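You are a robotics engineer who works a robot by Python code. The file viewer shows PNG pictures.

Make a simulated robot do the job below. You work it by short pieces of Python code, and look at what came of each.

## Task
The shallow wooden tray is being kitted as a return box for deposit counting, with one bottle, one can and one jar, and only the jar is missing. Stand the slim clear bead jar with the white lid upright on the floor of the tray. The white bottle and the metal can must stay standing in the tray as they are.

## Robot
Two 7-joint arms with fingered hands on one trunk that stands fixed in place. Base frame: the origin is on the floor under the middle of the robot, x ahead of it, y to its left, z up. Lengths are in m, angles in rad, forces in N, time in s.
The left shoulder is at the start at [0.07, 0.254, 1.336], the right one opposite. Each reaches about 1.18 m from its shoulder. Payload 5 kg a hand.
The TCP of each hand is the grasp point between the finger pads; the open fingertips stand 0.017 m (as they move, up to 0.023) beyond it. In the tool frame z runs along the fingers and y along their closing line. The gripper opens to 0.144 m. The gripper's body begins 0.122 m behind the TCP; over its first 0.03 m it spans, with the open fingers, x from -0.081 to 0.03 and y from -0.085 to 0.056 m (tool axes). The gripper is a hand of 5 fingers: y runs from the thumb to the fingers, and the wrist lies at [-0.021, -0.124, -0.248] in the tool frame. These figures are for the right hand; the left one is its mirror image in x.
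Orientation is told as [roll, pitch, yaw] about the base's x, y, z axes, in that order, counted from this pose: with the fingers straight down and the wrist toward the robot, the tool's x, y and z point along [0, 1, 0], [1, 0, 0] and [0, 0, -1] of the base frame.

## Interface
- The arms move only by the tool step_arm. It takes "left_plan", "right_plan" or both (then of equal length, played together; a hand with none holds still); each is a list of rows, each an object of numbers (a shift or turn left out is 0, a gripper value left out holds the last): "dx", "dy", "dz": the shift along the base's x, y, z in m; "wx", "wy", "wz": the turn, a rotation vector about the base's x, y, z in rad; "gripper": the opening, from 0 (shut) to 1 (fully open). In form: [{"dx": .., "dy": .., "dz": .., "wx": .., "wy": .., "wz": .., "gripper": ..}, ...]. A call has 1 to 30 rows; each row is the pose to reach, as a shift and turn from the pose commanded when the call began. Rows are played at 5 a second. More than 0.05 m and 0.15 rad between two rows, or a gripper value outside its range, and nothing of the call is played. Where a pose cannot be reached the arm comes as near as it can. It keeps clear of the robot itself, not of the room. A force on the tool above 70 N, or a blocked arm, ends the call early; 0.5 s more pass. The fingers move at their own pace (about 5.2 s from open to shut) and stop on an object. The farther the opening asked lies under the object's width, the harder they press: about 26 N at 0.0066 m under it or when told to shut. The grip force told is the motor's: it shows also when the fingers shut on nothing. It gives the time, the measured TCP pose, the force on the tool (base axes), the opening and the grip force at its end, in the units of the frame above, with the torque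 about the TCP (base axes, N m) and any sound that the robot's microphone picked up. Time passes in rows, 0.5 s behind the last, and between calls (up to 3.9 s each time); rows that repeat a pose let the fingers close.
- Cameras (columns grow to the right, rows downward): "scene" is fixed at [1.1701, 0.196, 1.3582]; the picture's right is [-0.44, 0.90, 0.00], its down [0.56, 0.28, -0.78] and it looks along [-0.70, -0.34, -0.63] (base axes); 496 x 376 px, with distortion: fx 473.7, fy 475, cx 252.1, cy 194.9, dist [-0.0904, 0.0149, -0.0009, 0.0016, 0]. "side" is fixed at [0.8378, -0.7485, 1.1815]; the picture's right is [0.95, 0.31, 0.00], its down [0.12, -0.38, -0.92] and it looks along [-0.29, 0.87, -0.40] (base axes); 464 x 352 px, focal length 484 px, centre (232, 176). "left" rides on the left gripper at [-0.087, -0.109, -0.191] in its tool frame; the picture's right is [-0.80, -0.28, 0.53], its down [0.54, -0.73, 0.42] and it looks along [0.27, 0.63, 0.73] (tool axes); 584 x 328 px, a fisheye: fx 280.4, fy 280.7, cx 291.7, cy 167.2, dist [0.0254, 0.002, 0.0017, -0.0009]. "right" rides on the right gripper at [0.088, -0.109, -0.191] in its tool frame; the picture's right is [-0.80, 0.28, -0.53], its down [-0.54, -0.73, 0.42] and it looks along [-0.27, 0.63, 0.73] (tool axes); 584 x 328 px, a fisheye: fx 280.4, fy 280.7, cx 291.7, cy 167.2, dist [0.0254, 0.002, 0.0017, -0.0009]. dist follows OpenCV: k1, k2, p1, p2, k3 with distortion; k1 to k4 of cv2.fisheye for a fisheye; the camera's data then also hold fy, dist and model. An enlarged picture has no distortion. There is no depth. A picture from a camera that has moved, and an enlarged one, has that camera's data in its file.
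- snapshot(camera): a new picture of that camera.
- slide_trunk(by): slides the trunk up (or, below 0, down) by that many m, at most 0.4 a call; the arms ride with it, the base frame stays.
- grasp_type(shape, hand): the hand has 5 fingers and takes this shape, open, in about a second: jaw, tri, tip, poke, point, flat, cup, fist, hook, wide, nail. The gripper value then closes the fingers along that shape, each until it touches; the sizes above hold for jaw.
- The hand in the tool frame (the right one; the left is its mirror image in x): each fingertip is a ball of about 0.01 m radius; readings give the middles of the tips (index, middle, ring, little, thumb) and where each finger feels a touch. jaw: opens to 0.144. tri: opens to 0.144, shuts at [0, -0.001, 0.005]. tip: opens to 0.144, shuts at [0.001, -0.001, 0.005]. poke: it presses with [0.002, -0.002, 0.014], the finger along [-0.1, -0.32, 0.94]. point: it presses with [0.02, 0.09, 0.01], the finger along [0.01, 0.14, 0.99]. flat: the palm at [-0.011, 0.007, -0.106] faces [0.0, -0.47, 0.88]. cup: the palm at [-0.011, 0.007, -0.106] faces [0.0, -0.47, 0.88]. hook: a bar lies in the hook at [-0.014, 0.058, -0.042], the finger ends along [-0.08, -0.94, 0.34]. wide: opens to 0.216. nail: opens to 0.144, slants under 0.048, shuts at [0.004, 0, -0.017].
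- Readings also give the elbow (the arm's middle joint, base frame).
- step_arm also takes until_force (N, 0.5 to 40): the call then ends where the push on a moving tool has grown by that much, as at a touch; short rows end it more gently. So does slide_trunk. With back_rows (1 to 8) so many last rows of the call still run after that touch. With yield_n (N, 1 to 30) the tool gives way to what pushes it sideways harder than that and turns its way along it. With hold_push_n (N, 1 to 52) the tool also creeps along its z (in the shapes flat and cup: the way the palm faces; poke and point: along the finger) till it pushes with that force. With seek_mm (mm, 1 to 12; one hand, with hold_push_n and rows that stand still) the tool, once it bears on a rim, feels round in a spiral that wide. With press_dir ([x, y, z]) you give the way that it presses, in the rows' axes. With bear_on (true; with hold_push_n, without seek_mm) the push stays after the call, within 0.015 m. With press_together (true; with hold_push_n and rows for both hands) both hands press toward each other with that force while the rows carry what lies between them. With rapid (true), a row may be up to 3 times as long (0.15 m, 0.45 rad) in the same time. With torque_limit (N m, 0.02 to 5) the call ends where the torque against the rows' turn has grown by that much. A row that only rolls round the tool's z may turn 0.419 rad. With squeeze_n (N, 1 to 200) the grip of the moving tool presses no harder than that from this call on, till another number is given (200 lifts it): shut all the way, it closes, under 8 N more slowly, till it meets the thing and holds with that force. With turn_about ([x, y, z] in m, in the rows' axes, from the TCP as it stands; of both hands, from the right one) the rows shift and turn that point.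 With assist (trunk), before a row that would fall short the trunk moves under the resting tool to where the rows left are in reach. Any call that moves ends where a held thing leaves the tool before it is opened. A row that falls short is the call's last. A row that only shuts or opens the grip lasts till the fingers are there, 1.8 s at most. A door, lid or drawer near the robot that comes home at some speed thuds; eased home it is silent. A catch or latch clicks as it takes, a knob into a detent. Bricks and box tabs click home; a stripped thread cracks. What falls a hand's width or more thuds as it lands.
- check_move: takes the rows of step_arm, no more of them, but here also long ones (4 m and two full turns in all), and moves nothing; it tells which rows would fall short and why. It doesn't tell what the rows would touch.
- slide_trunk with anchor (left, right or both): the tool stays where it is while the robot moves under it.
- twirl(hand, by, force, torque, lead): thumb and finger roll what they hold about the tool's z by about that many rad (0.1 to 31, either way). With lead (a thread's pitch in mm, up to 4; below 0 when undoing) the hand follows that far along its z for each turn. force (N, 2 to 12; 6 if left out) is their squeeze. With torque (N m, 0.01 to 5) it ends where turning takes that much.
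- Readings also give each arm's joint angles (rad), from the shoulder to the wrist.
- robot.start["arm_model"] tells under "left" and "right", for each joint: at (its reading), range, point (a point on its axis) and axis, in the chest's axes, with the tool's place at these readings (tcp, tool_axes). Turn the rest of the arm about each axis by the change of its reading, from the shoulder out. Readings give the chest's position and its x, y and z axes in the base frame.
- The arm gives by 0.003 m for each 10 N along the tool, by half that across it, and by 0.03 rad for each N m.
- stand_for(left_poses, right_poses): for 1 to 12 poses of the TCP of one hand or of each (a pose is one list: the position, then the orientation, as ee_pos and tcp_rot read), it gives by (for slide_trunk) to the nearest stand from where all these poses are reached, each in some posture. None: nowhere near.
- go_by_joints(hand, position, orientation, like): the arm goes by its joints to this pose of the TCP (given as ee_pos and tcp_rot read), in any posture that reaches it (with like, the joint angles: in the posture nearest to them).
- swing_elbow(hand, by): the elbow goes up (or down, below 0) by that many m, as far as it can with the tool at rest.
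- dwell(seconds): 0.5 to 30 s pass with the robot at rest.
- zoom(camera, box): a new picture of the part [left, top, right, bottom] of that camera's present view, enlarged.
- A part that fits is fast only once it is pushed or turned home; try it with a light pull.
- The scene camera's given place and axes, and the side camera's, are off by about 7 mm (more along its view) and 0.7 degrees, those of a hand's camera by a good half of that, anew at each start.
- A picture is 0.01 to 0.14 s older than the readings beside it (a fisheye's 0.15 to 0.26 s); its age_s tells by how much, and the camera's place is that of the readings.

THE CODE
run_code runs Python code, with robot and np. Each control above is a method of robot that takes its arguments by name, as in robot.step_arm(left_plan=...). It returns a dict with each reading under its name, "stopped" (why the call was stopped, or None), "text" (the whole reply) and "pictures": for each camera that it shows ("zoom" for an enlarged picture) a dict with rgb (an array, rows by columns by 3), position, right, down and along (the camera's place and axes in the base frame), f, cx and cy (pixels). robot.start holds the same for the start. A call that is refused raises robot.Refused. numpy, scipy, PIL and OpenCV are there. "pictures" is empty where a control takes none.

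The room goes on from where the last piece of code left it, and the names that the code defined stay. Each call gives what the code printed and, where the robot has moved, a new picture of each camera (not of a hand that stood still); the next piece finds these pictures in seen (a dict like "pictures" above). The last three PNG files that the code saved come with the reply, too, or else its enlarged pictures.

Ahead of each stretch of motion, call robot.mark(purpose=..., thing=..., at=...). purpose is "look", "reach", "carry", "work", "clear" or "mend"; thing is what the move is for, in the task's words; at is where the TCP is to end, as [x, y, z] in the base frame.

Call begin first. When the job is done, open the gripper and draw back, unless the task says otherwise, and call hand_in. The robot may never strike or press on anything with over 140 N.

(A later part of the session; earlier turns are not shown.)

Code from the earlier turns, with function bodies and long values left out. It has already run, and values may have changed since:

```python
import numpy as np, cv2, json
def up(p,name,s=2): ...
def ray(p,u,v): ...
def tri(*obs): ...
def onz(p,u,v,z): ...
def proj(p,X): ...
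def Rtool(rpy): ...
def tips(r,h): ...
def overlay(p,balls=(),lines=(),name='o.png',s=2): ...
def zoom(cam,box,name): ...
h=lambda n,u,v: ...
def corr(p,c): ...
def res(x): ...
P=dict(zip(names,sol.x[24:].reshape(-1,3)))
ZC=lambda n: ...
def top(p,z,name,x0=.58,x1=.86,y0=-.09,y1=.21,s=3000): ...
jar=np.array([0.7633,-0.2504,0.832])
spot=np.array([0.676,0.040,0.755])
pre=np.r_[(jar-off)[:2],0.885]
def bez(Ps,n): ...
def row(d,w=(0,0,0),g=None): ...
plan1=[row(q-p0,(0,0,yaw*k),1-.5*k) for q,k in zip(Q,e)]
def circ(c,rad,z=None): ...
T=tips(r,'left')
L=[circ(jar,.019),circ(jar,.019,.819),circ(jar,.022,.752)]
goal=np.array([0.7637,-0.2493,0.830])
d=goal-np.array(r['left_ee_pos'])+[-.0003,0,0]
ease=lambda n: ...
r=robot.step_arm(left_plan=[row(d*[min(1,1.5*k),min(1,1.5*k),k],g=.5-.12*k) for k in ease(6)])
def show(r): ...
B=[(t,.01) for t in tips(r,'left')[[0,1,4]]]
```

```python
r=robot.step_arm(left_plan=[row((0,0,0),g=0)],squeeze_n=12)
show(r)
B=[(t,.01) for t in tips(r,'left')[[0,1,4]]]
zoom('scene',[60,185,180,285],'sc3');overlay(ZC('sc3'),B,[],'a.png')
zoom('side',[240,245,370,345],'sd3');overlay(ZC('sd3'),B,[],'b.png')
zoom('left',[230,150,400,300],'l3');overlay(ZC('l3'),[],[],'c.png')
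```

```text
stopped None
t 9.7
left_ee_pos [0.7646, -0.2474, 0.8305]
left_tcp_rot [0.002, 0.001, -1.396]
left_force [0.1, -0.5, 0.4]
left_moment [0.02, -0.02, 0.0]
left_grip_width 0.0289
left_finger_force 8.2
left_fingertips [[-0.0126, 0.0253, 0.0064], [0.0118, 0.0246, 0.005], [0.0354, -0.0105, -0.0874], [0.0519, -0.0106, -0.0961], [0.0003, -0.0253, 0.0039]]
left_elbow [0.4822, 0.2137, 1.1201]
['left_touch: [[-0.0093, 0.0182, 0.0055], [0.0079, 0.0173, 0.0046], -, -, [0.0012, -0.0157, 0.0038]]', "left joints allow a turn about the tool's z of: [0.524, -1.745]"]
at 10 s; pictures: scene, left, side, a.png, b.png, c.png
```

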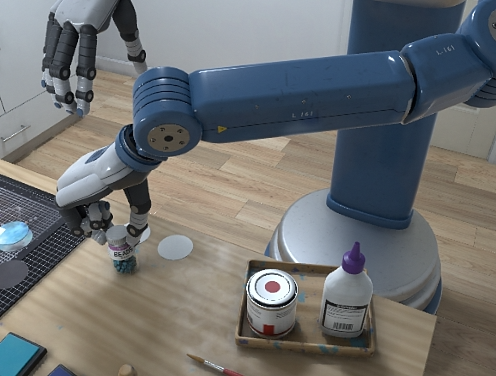

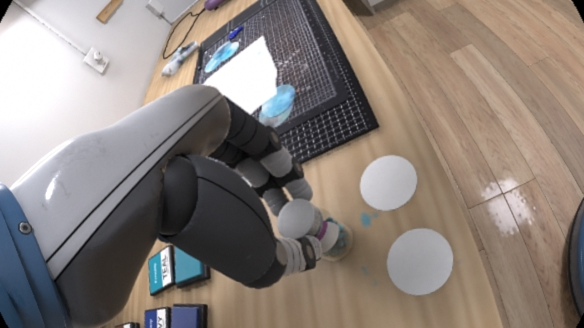

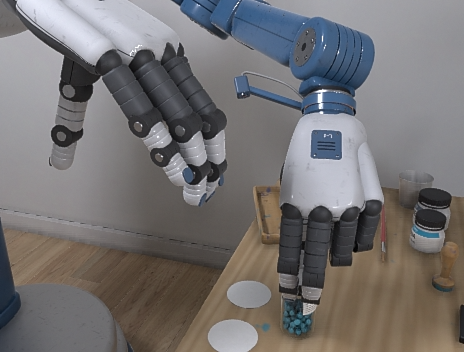

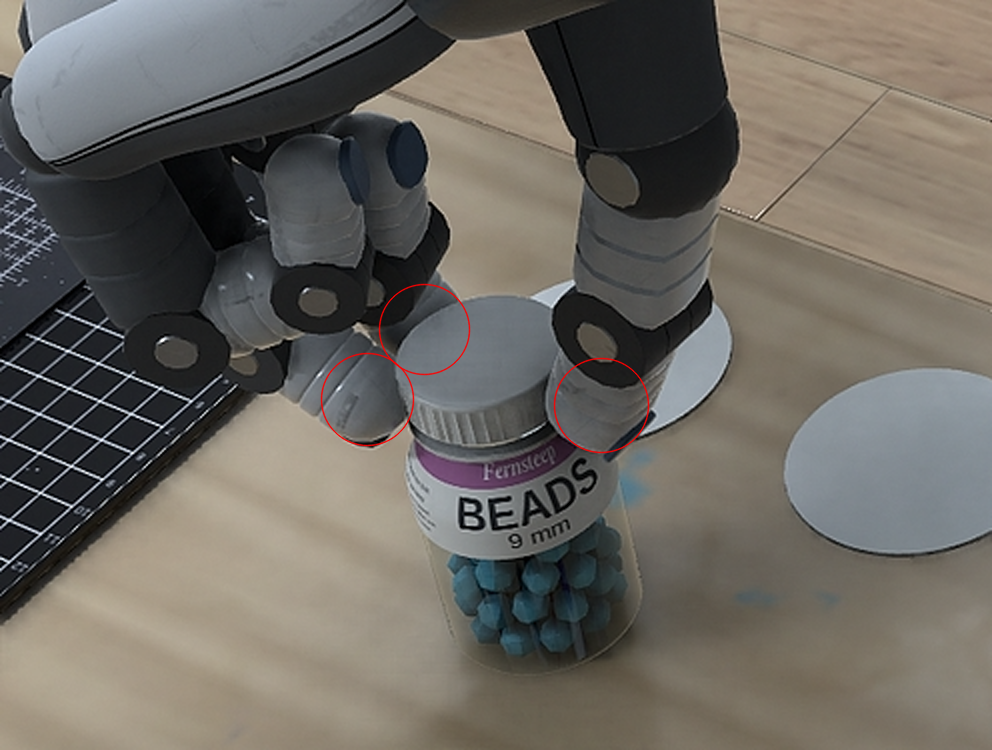

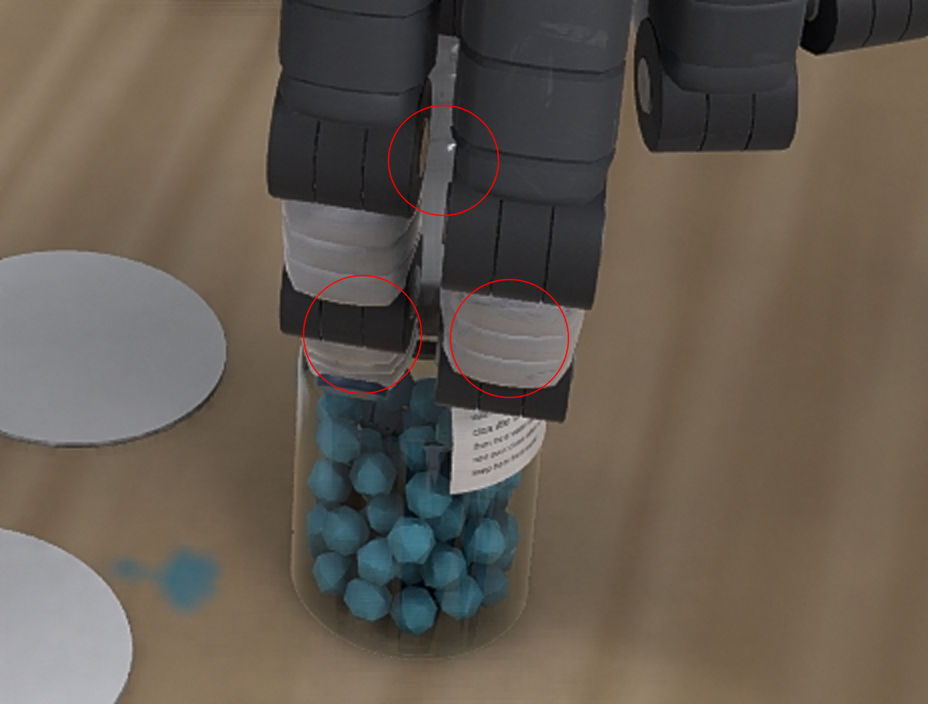

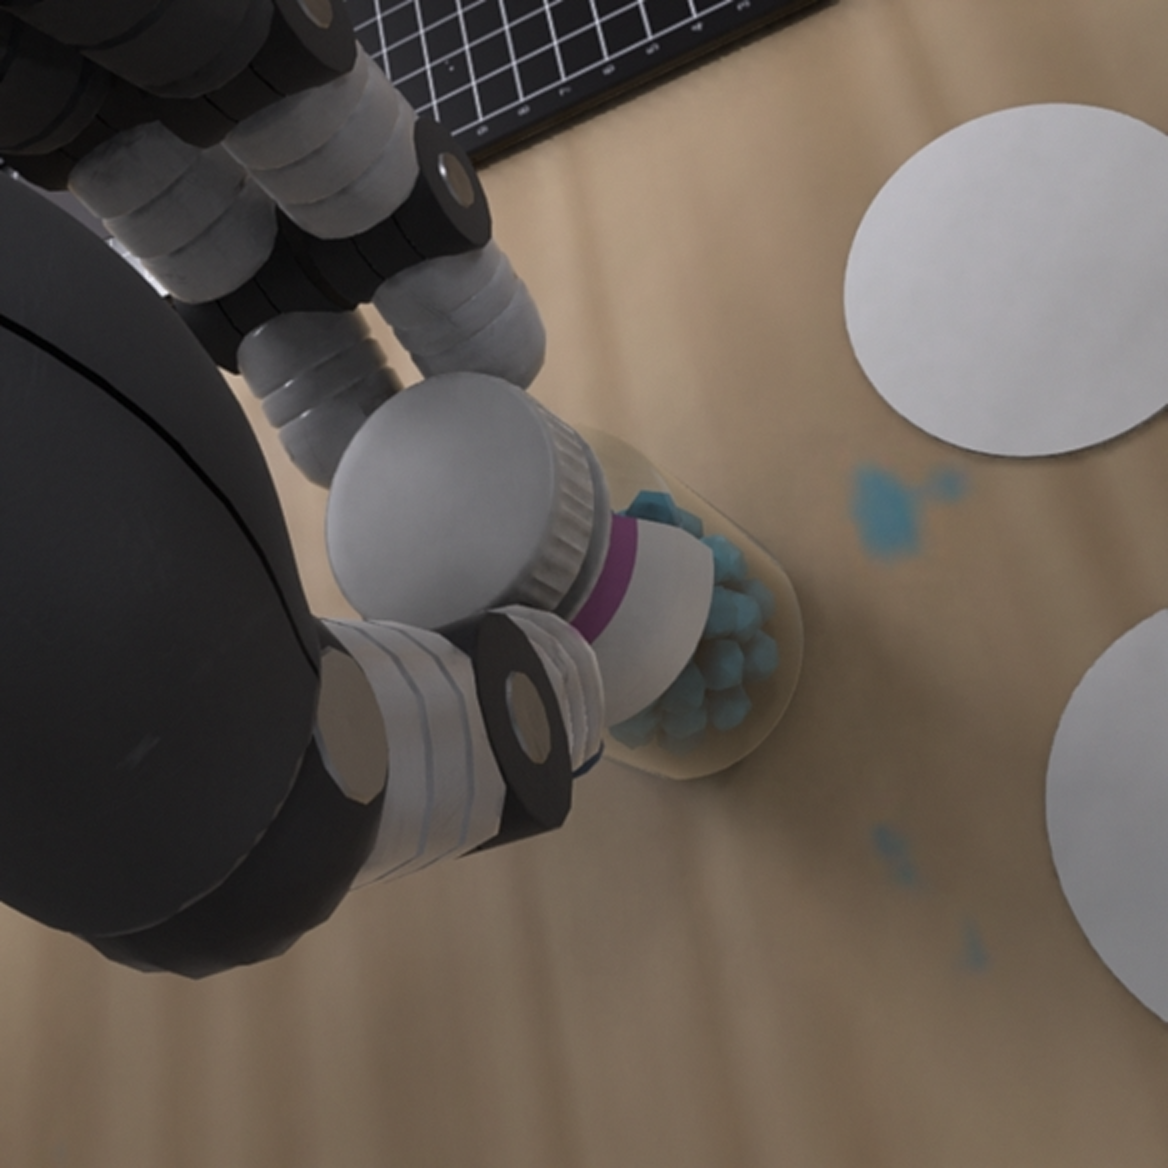

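```python
p0=np.array([0.7644,-0.2478,0.830]); above=np.array([0.676,0.040,0.865])
Q,e=bez([p0,p0+[0,0,.12],[.66,-.13,.92],[.672,.04,.95],above],20)
cl=[np.linalg.norm(q[:2]-P['can'][:2])-.036-.022 for q in Q]
print(np.c_[Q,cl].round(3))
assert min(cl)>.015
robot.mark(purpose='carry',thing='slim clear bead jar with the white lid',at=[0.676,0.040,0.835])
r=robot.step_arm(left_plan=[row(q-p0) for q in Q])
show(r)
L=[circ(spot,.022)]
zoom('scene',[215,150,435,360],'sc4');overlay(ZC('sc4'),[],L,'a.png')
zoom('side',[215,105,385,250],'sd4');overlay(ZC('sd4'),[],L,'b.png')
zoom('left',[230,150,400,300],'l4');overlay(ZC('l4'),[],L,'c.png')
```

```text
[[ 0.764 -0.248  0.833  0.208]
 [ 0.764 -0.247  0.841  0.207]
 [ 0.763 -0.246  0.853  0.206]
 [ 0.759 -0.241  0.869  0.201]
 [ 0.753 -0.232  0.885  0.192]
 [ 0.743 -0.217  0.9    0.177]
 [ 0.732 -0.197  0.911  0.158]
 [ 0.72  -0.174  0.918  0.136]
 [ 0.709 -0.148  0.923  0.113]
 [ 0.699 -0.122  0.926  0.09 ]
 [ 0.691 -0.094  0.926  0.069]
 [ 0.684 -0.067  0.925  0.05 ]
 [ 0.679 -0.04   0.923  0.034]
 [ 0.676 -0.015  0.918  0.024]
 [ 0.674  0.006  0.91   0.02 ]
 [ 0.674  0.024  0.9    0.019]
 [ 0.675  0.034  0.887  0.02 ]
 [ 0.675  0.039  0.876  0.021]
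 [ 0.676  0.04   0.868  0.021]
 [ 0.676  0.04   0.865  0.021]]
stopped None
t 14.2
left_ee_pos [0.6748, 0.039, 0.8656]
left_tcp_rot [0.002, 0.001, -1.396]
left_force [0.1, 0.4, -1.3]
left_moment [0.0, -0.01, -0.02]
left_grip_width 0.0286
left_finger_force 9.0
left_fingertips [[-0.0126, 0.0239, 0.0048], [0.0129, 0.024, 0.0053], [0.0349, -0.0056, -0.0929], [0.0528, -0.0067, -0.1003], [0.0004, -0.0249, 0.0035]]
left_elbow [0.4015, 0.5065, 1.1179]
['left_touch: [[-0.0087, 0.0184, 0.0051], [0.0087, 0.0166, 0.005], -, -, [0.0012, -0.0157, 0.0035]]', "left joints allow a turn about the tool's z of: [2.793, -2.094]"]
at 14 s; pictures: scene, left, side, a.png, b.png, c.png
```

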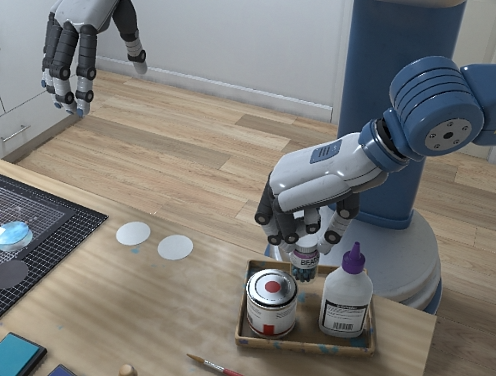

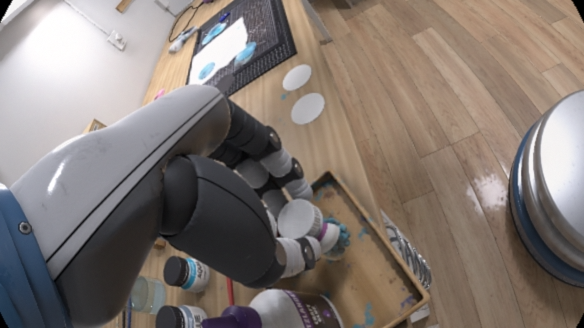

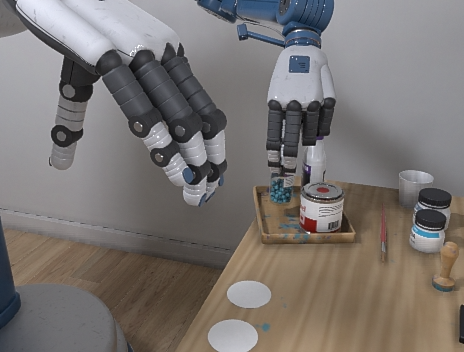

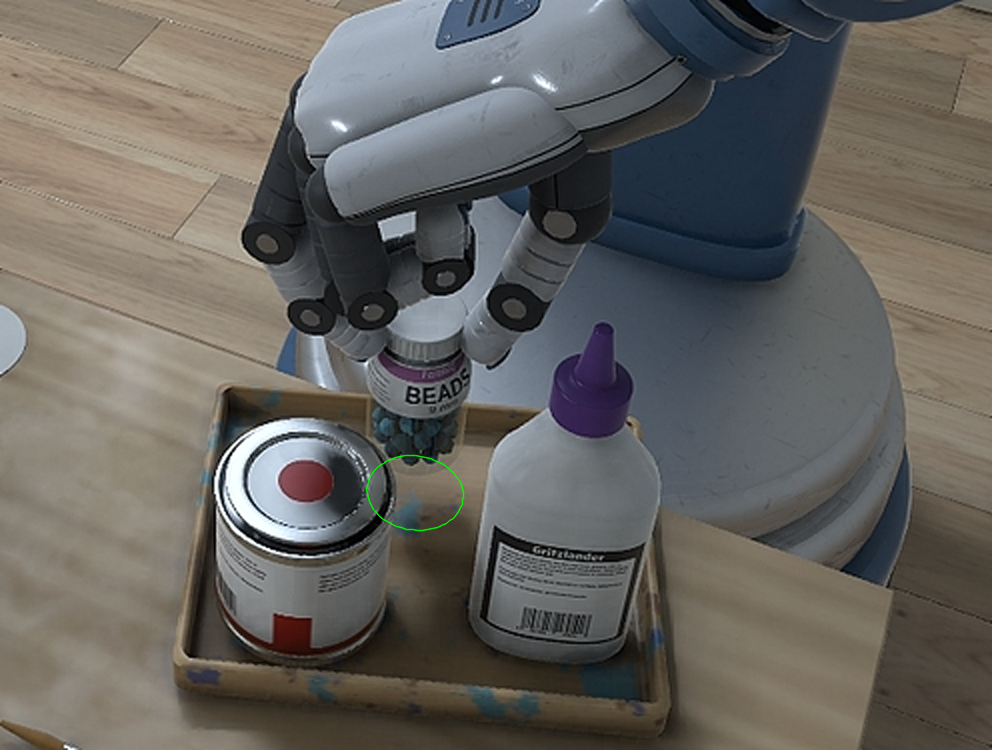

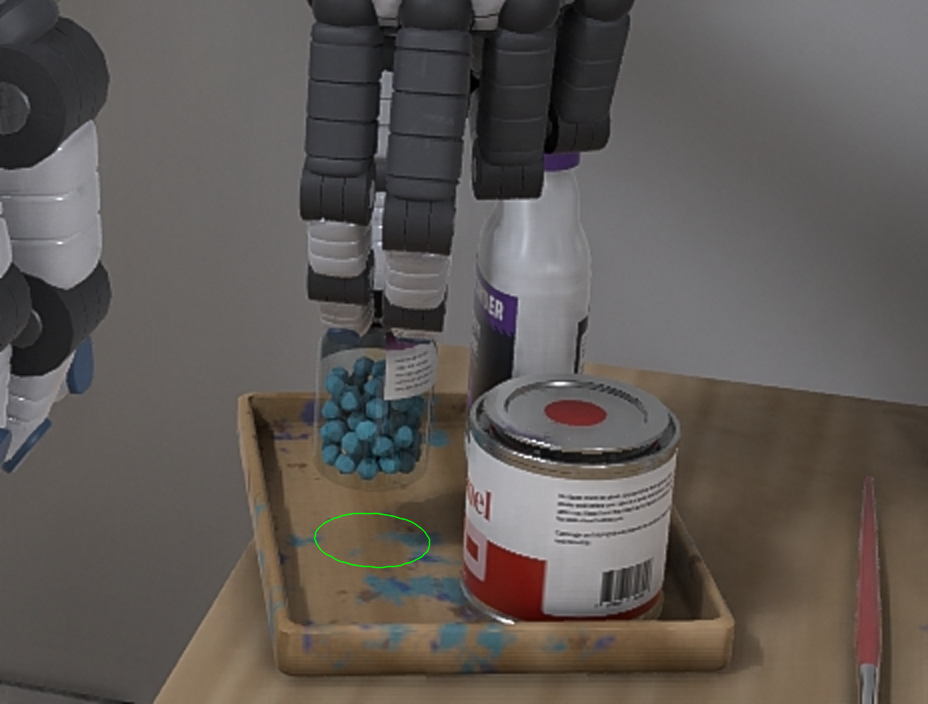

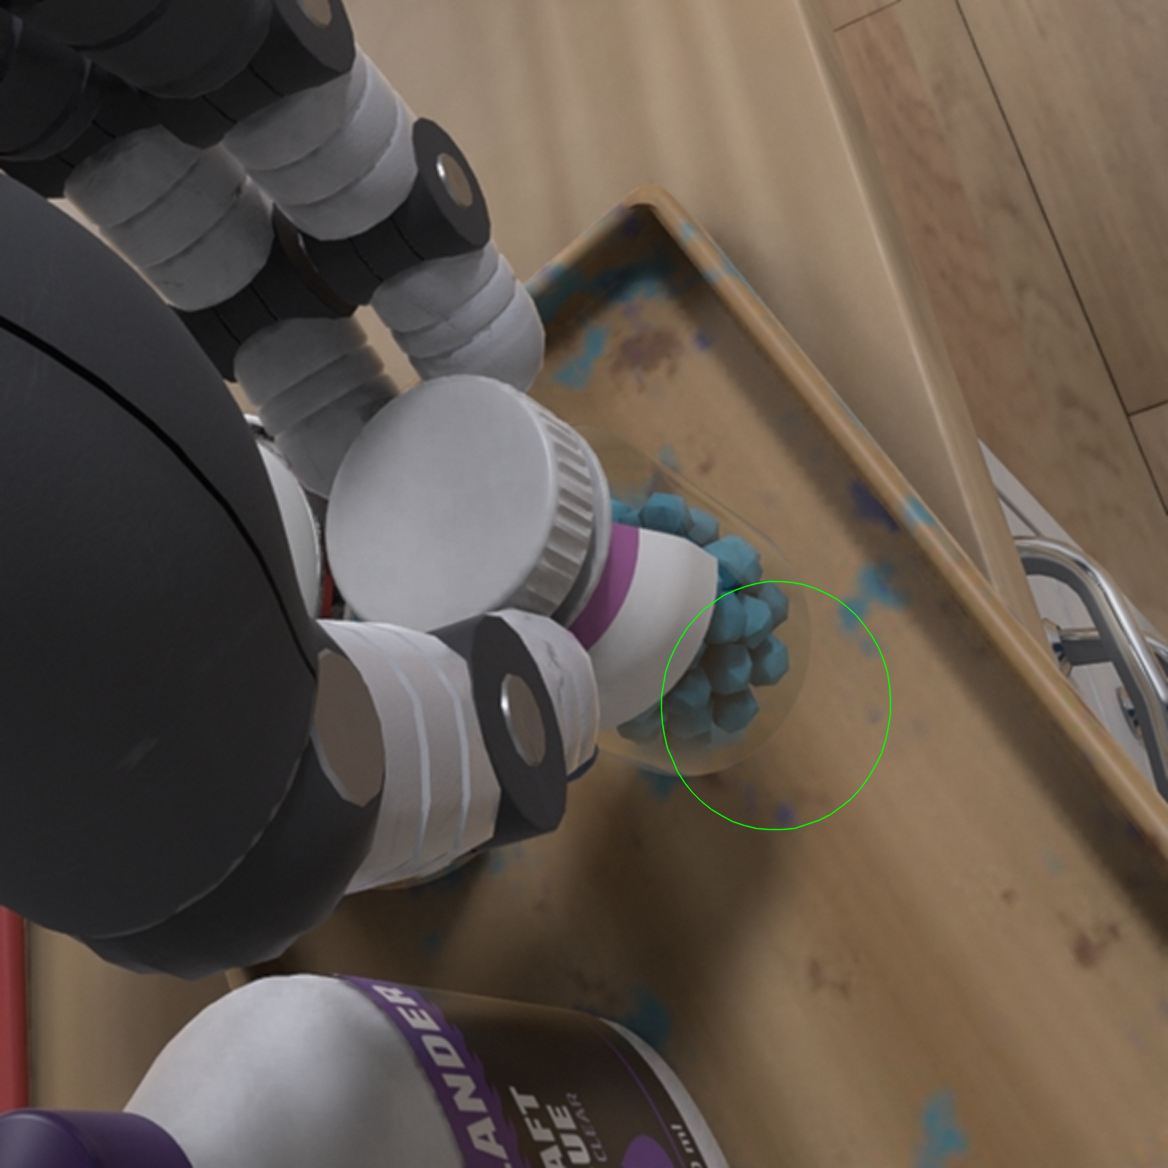

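```python
robot.mark(purpose='carry',thing='slim clear bead jar with the white lid',at=[0.676,0.040,0.835])
zs=[.005,.01,.015,.02,.024,.027]+list(np.arange(.028,.0361,.001))
r=robot.step_arm(left_plan=[row((0,0,-z)) for z in zs],until_force=2.5)
show(r)
zoom('scene',[235,195,395,345],'sc5');overlay(ZC('sc5'),[],L,'a.png')
zoom('side',[235,135,375,250],'sd5');overlay(ZC('sd5'),[],L,'b.png')
zoom('left',[230,150,400,300],'l5');overlay(ZC('l5'),[],[],'c.png')
```

```text
stopped stopped in row 12 (left hand): the force on the tool changed by as much as was asked; the commanded pose now lies on the row's line, as far along as the tool got
t 17.3
left_ee_pos [0.6757, 0.0394, 0.8344]
left_tcp_rot [0.002, 0.0, -1.398]
left_force [0.0, -1.0, 1.6]
left_moment [-0.05, 0.0, -0.03]
left_grip_width 0.028
left_finger_force 9.9
left_fingertips [[-0.0119, 0.025, 0.0061], [0.0127, 0.0241, 0.0047], [0.0349, -0.0056, -0.0929], [0.0528, -0.0067, -0.1003], [-0.0003, -0.0247, 0.0031]]
left_elbow [0.3939, 0.5015, 1.1026]
['left_touch: [[-0.0086, 0.0176, 0.0061], [0.0092, 0.017, 0.0058], -, -, [-0.0001, -0.017, 0.0048]]', "left joints allow a turn about the tool's z of: [2.618, -3.142]", "stopped in row 12 (left hand): the force on the tool changed by as much as was asked; the commanded pose now lies on the row's line, as far along as the tool got"]
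at 17 s; pictures: scene, left, side, a.png, b.png, c.png
```

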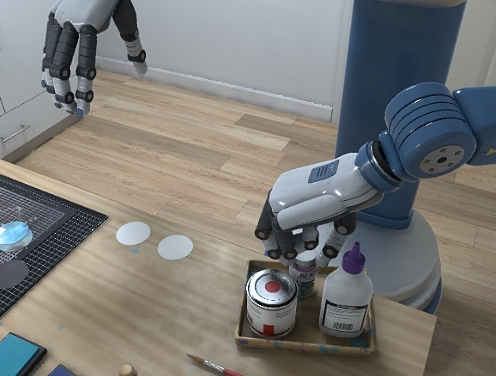

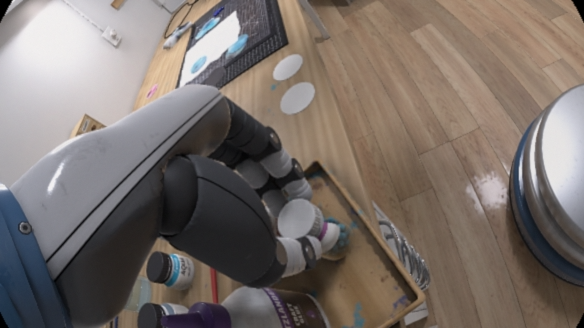

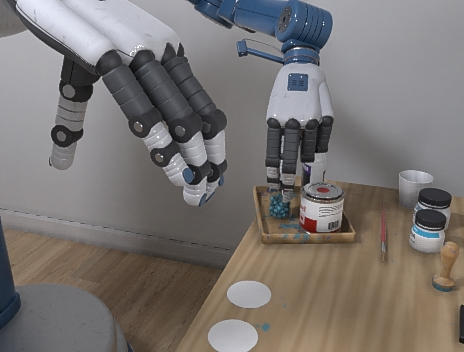

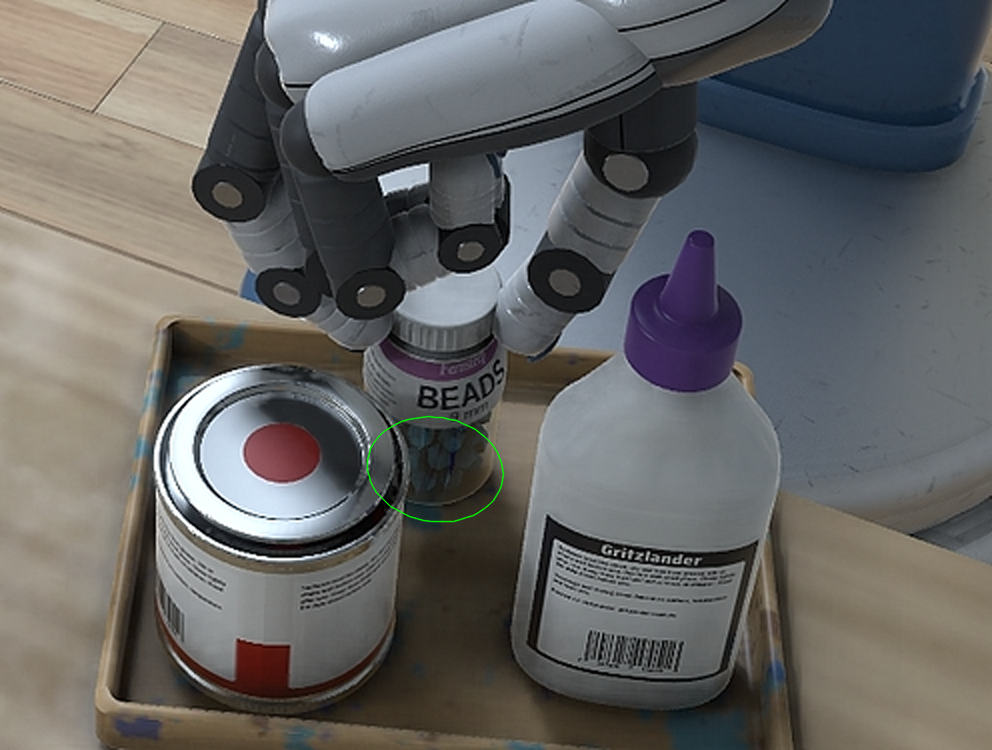

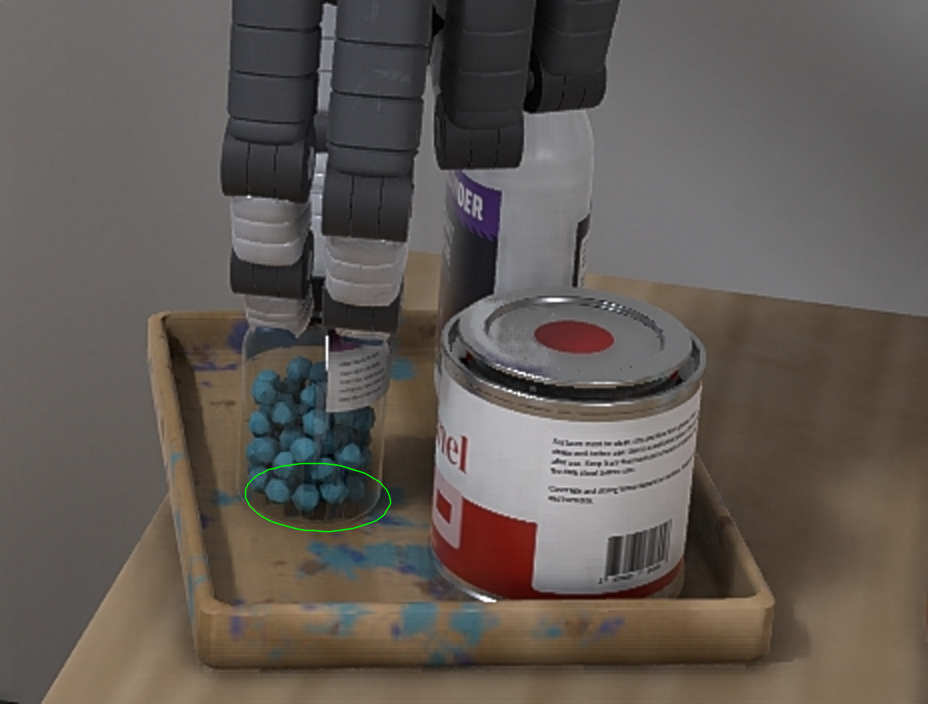

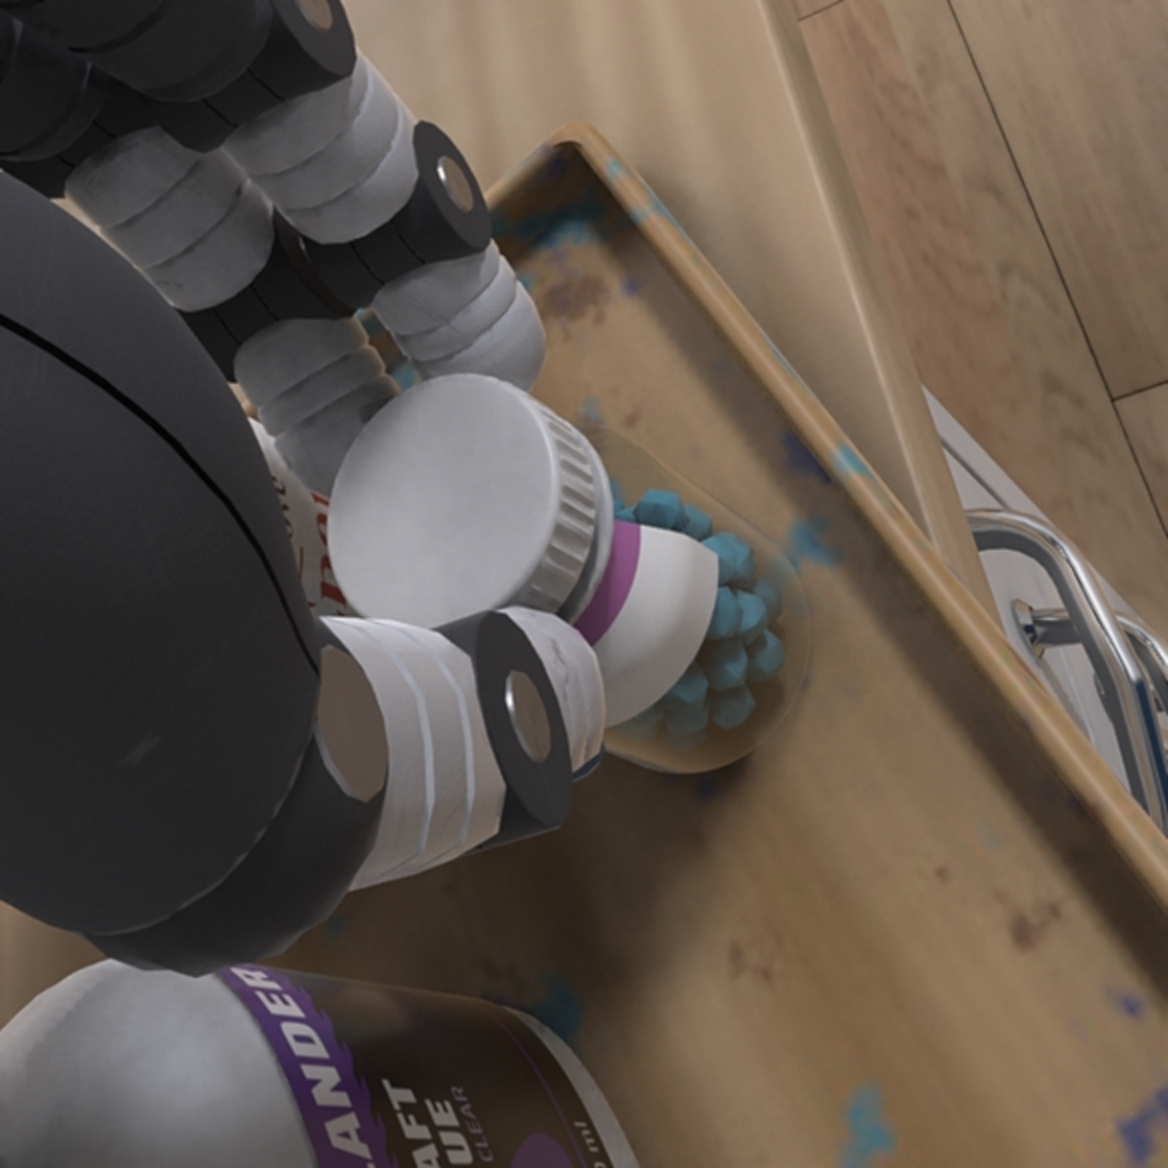

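```python
p0=np.array(r['left_ee_pos']); end=np.array([0.63,0.04,1.02])
robot.mark(purpose='clear',thing='slim clear bead jar with the white lid',at=end.tolist())
r=robot.step_arm(left_plan=[row((0,0,0),g=.36)])
show(r)
assert r['left_grip_width']>.046 and r['stopped'] is None
Q,e=bez([p0,p0+[0,0,.09],p0+[0,0,.14],end],12)
r=robot.step_arm(left_plan=[row(q-p0,g=(.36 if q[2]<.95 else 1.0)) for q in Q])
show(r)
zoom('scene',[220,235,395,368],'sc6');overlay(ZC('sc6'),[(P[k],.002) for k in ['can','btip','NR','FR','NL','FL']],[],'a.png')
zoom('side',[225,108,405,250],'sd6');overlay(ZC('sd6'),[(P[k],.002) for k in ['can','btip','NR','FR','NL']],[],'b.png')
```

```text
stopped None
t 19.1
left_ee_pos [0.6758, 0.0395, 0.834]
left_tcp_rot [0.002, 0.001, -1.398]
left_force [0.3, 0.3, -0.8]
left_moment [-0.03, 0.01, 0.05]
left_grip_width 0.051
left_finger_force 0.0
left_fingertips [[-0.0114, 0.0359, 0.0058], [0.0122, 0.0351, 0.0059], [0.0352, -0.0096, -0.0792], [0.0508, -0.0116, -0.0876], [-0.0001, -0.0379, 0.0045]]
left_elbow [0.3939, 0.5015, 1.1026]
["left joints allow a turn about the tool's z of: [2.618, -3.142]"]
stopped None
t 22.0
left_ee_pos [0.6281, 0.0406, 1.0198]
left_tcp_rot [0.004, 0.001, -1.396]
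left_force [0.2, 1.0, -0.3]
left_moment [-0.01, 0.0, 0.02]
left_grip_width 0.1386
left_finger_force 0.0
left_fingertips [[-0.0117, 0.0807, 0.0051], [0.0125, 0.0803, 0.0057], [0.0352, -0.0104, -0.0793], [0.0506, -0.0125, -0.0883], [-0.0007, -0.0831, 0.0024]]
left_elbow [0.4095, 0.5332, 1.1799]
["left joints allow a turn about the tool's z of: [2.967, -2.793]"]
at 22 s; pictures: scene, left, side, a.png, b.png
```

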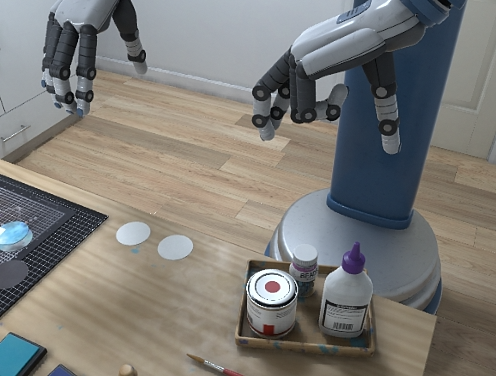

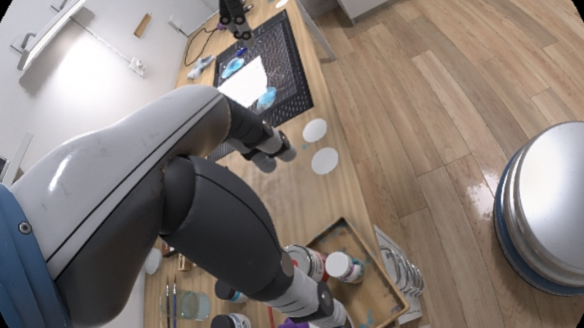

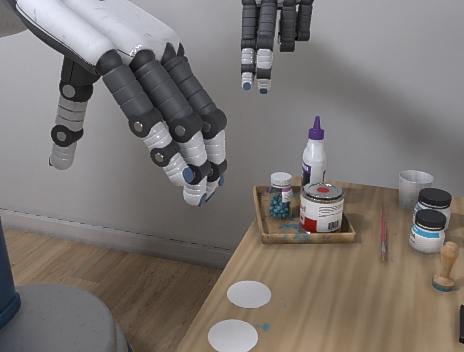

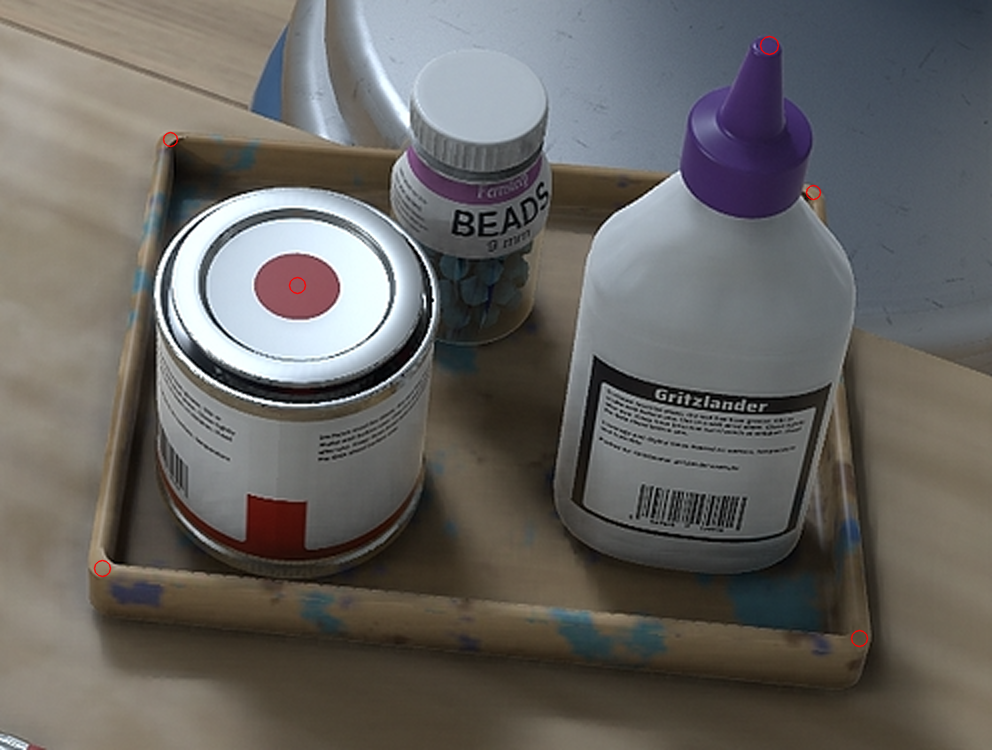

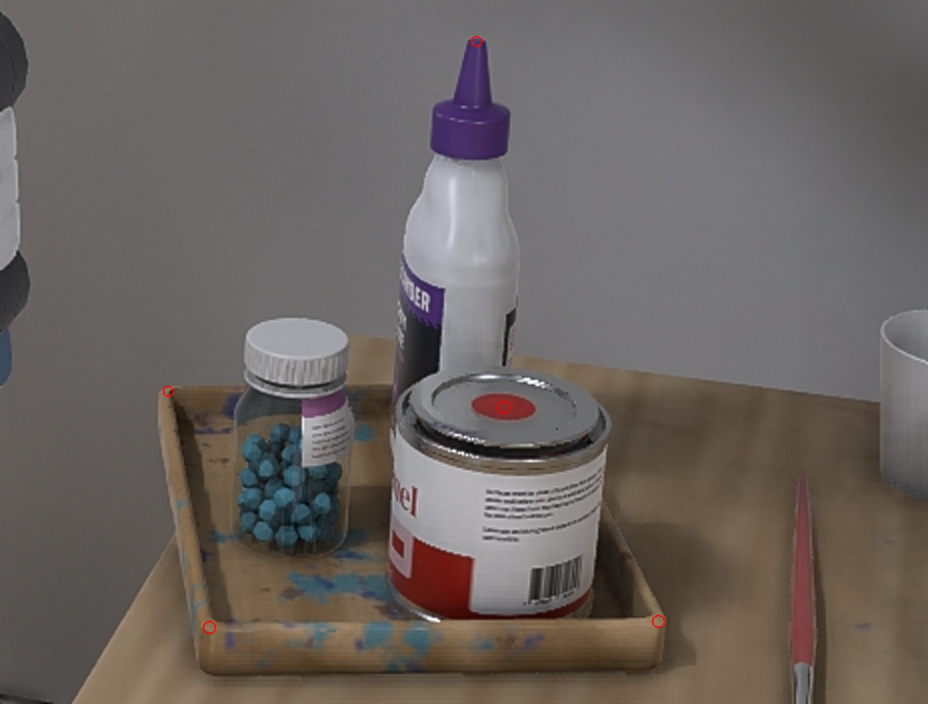

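Request:
hand_in()

```text
Handed in.
```

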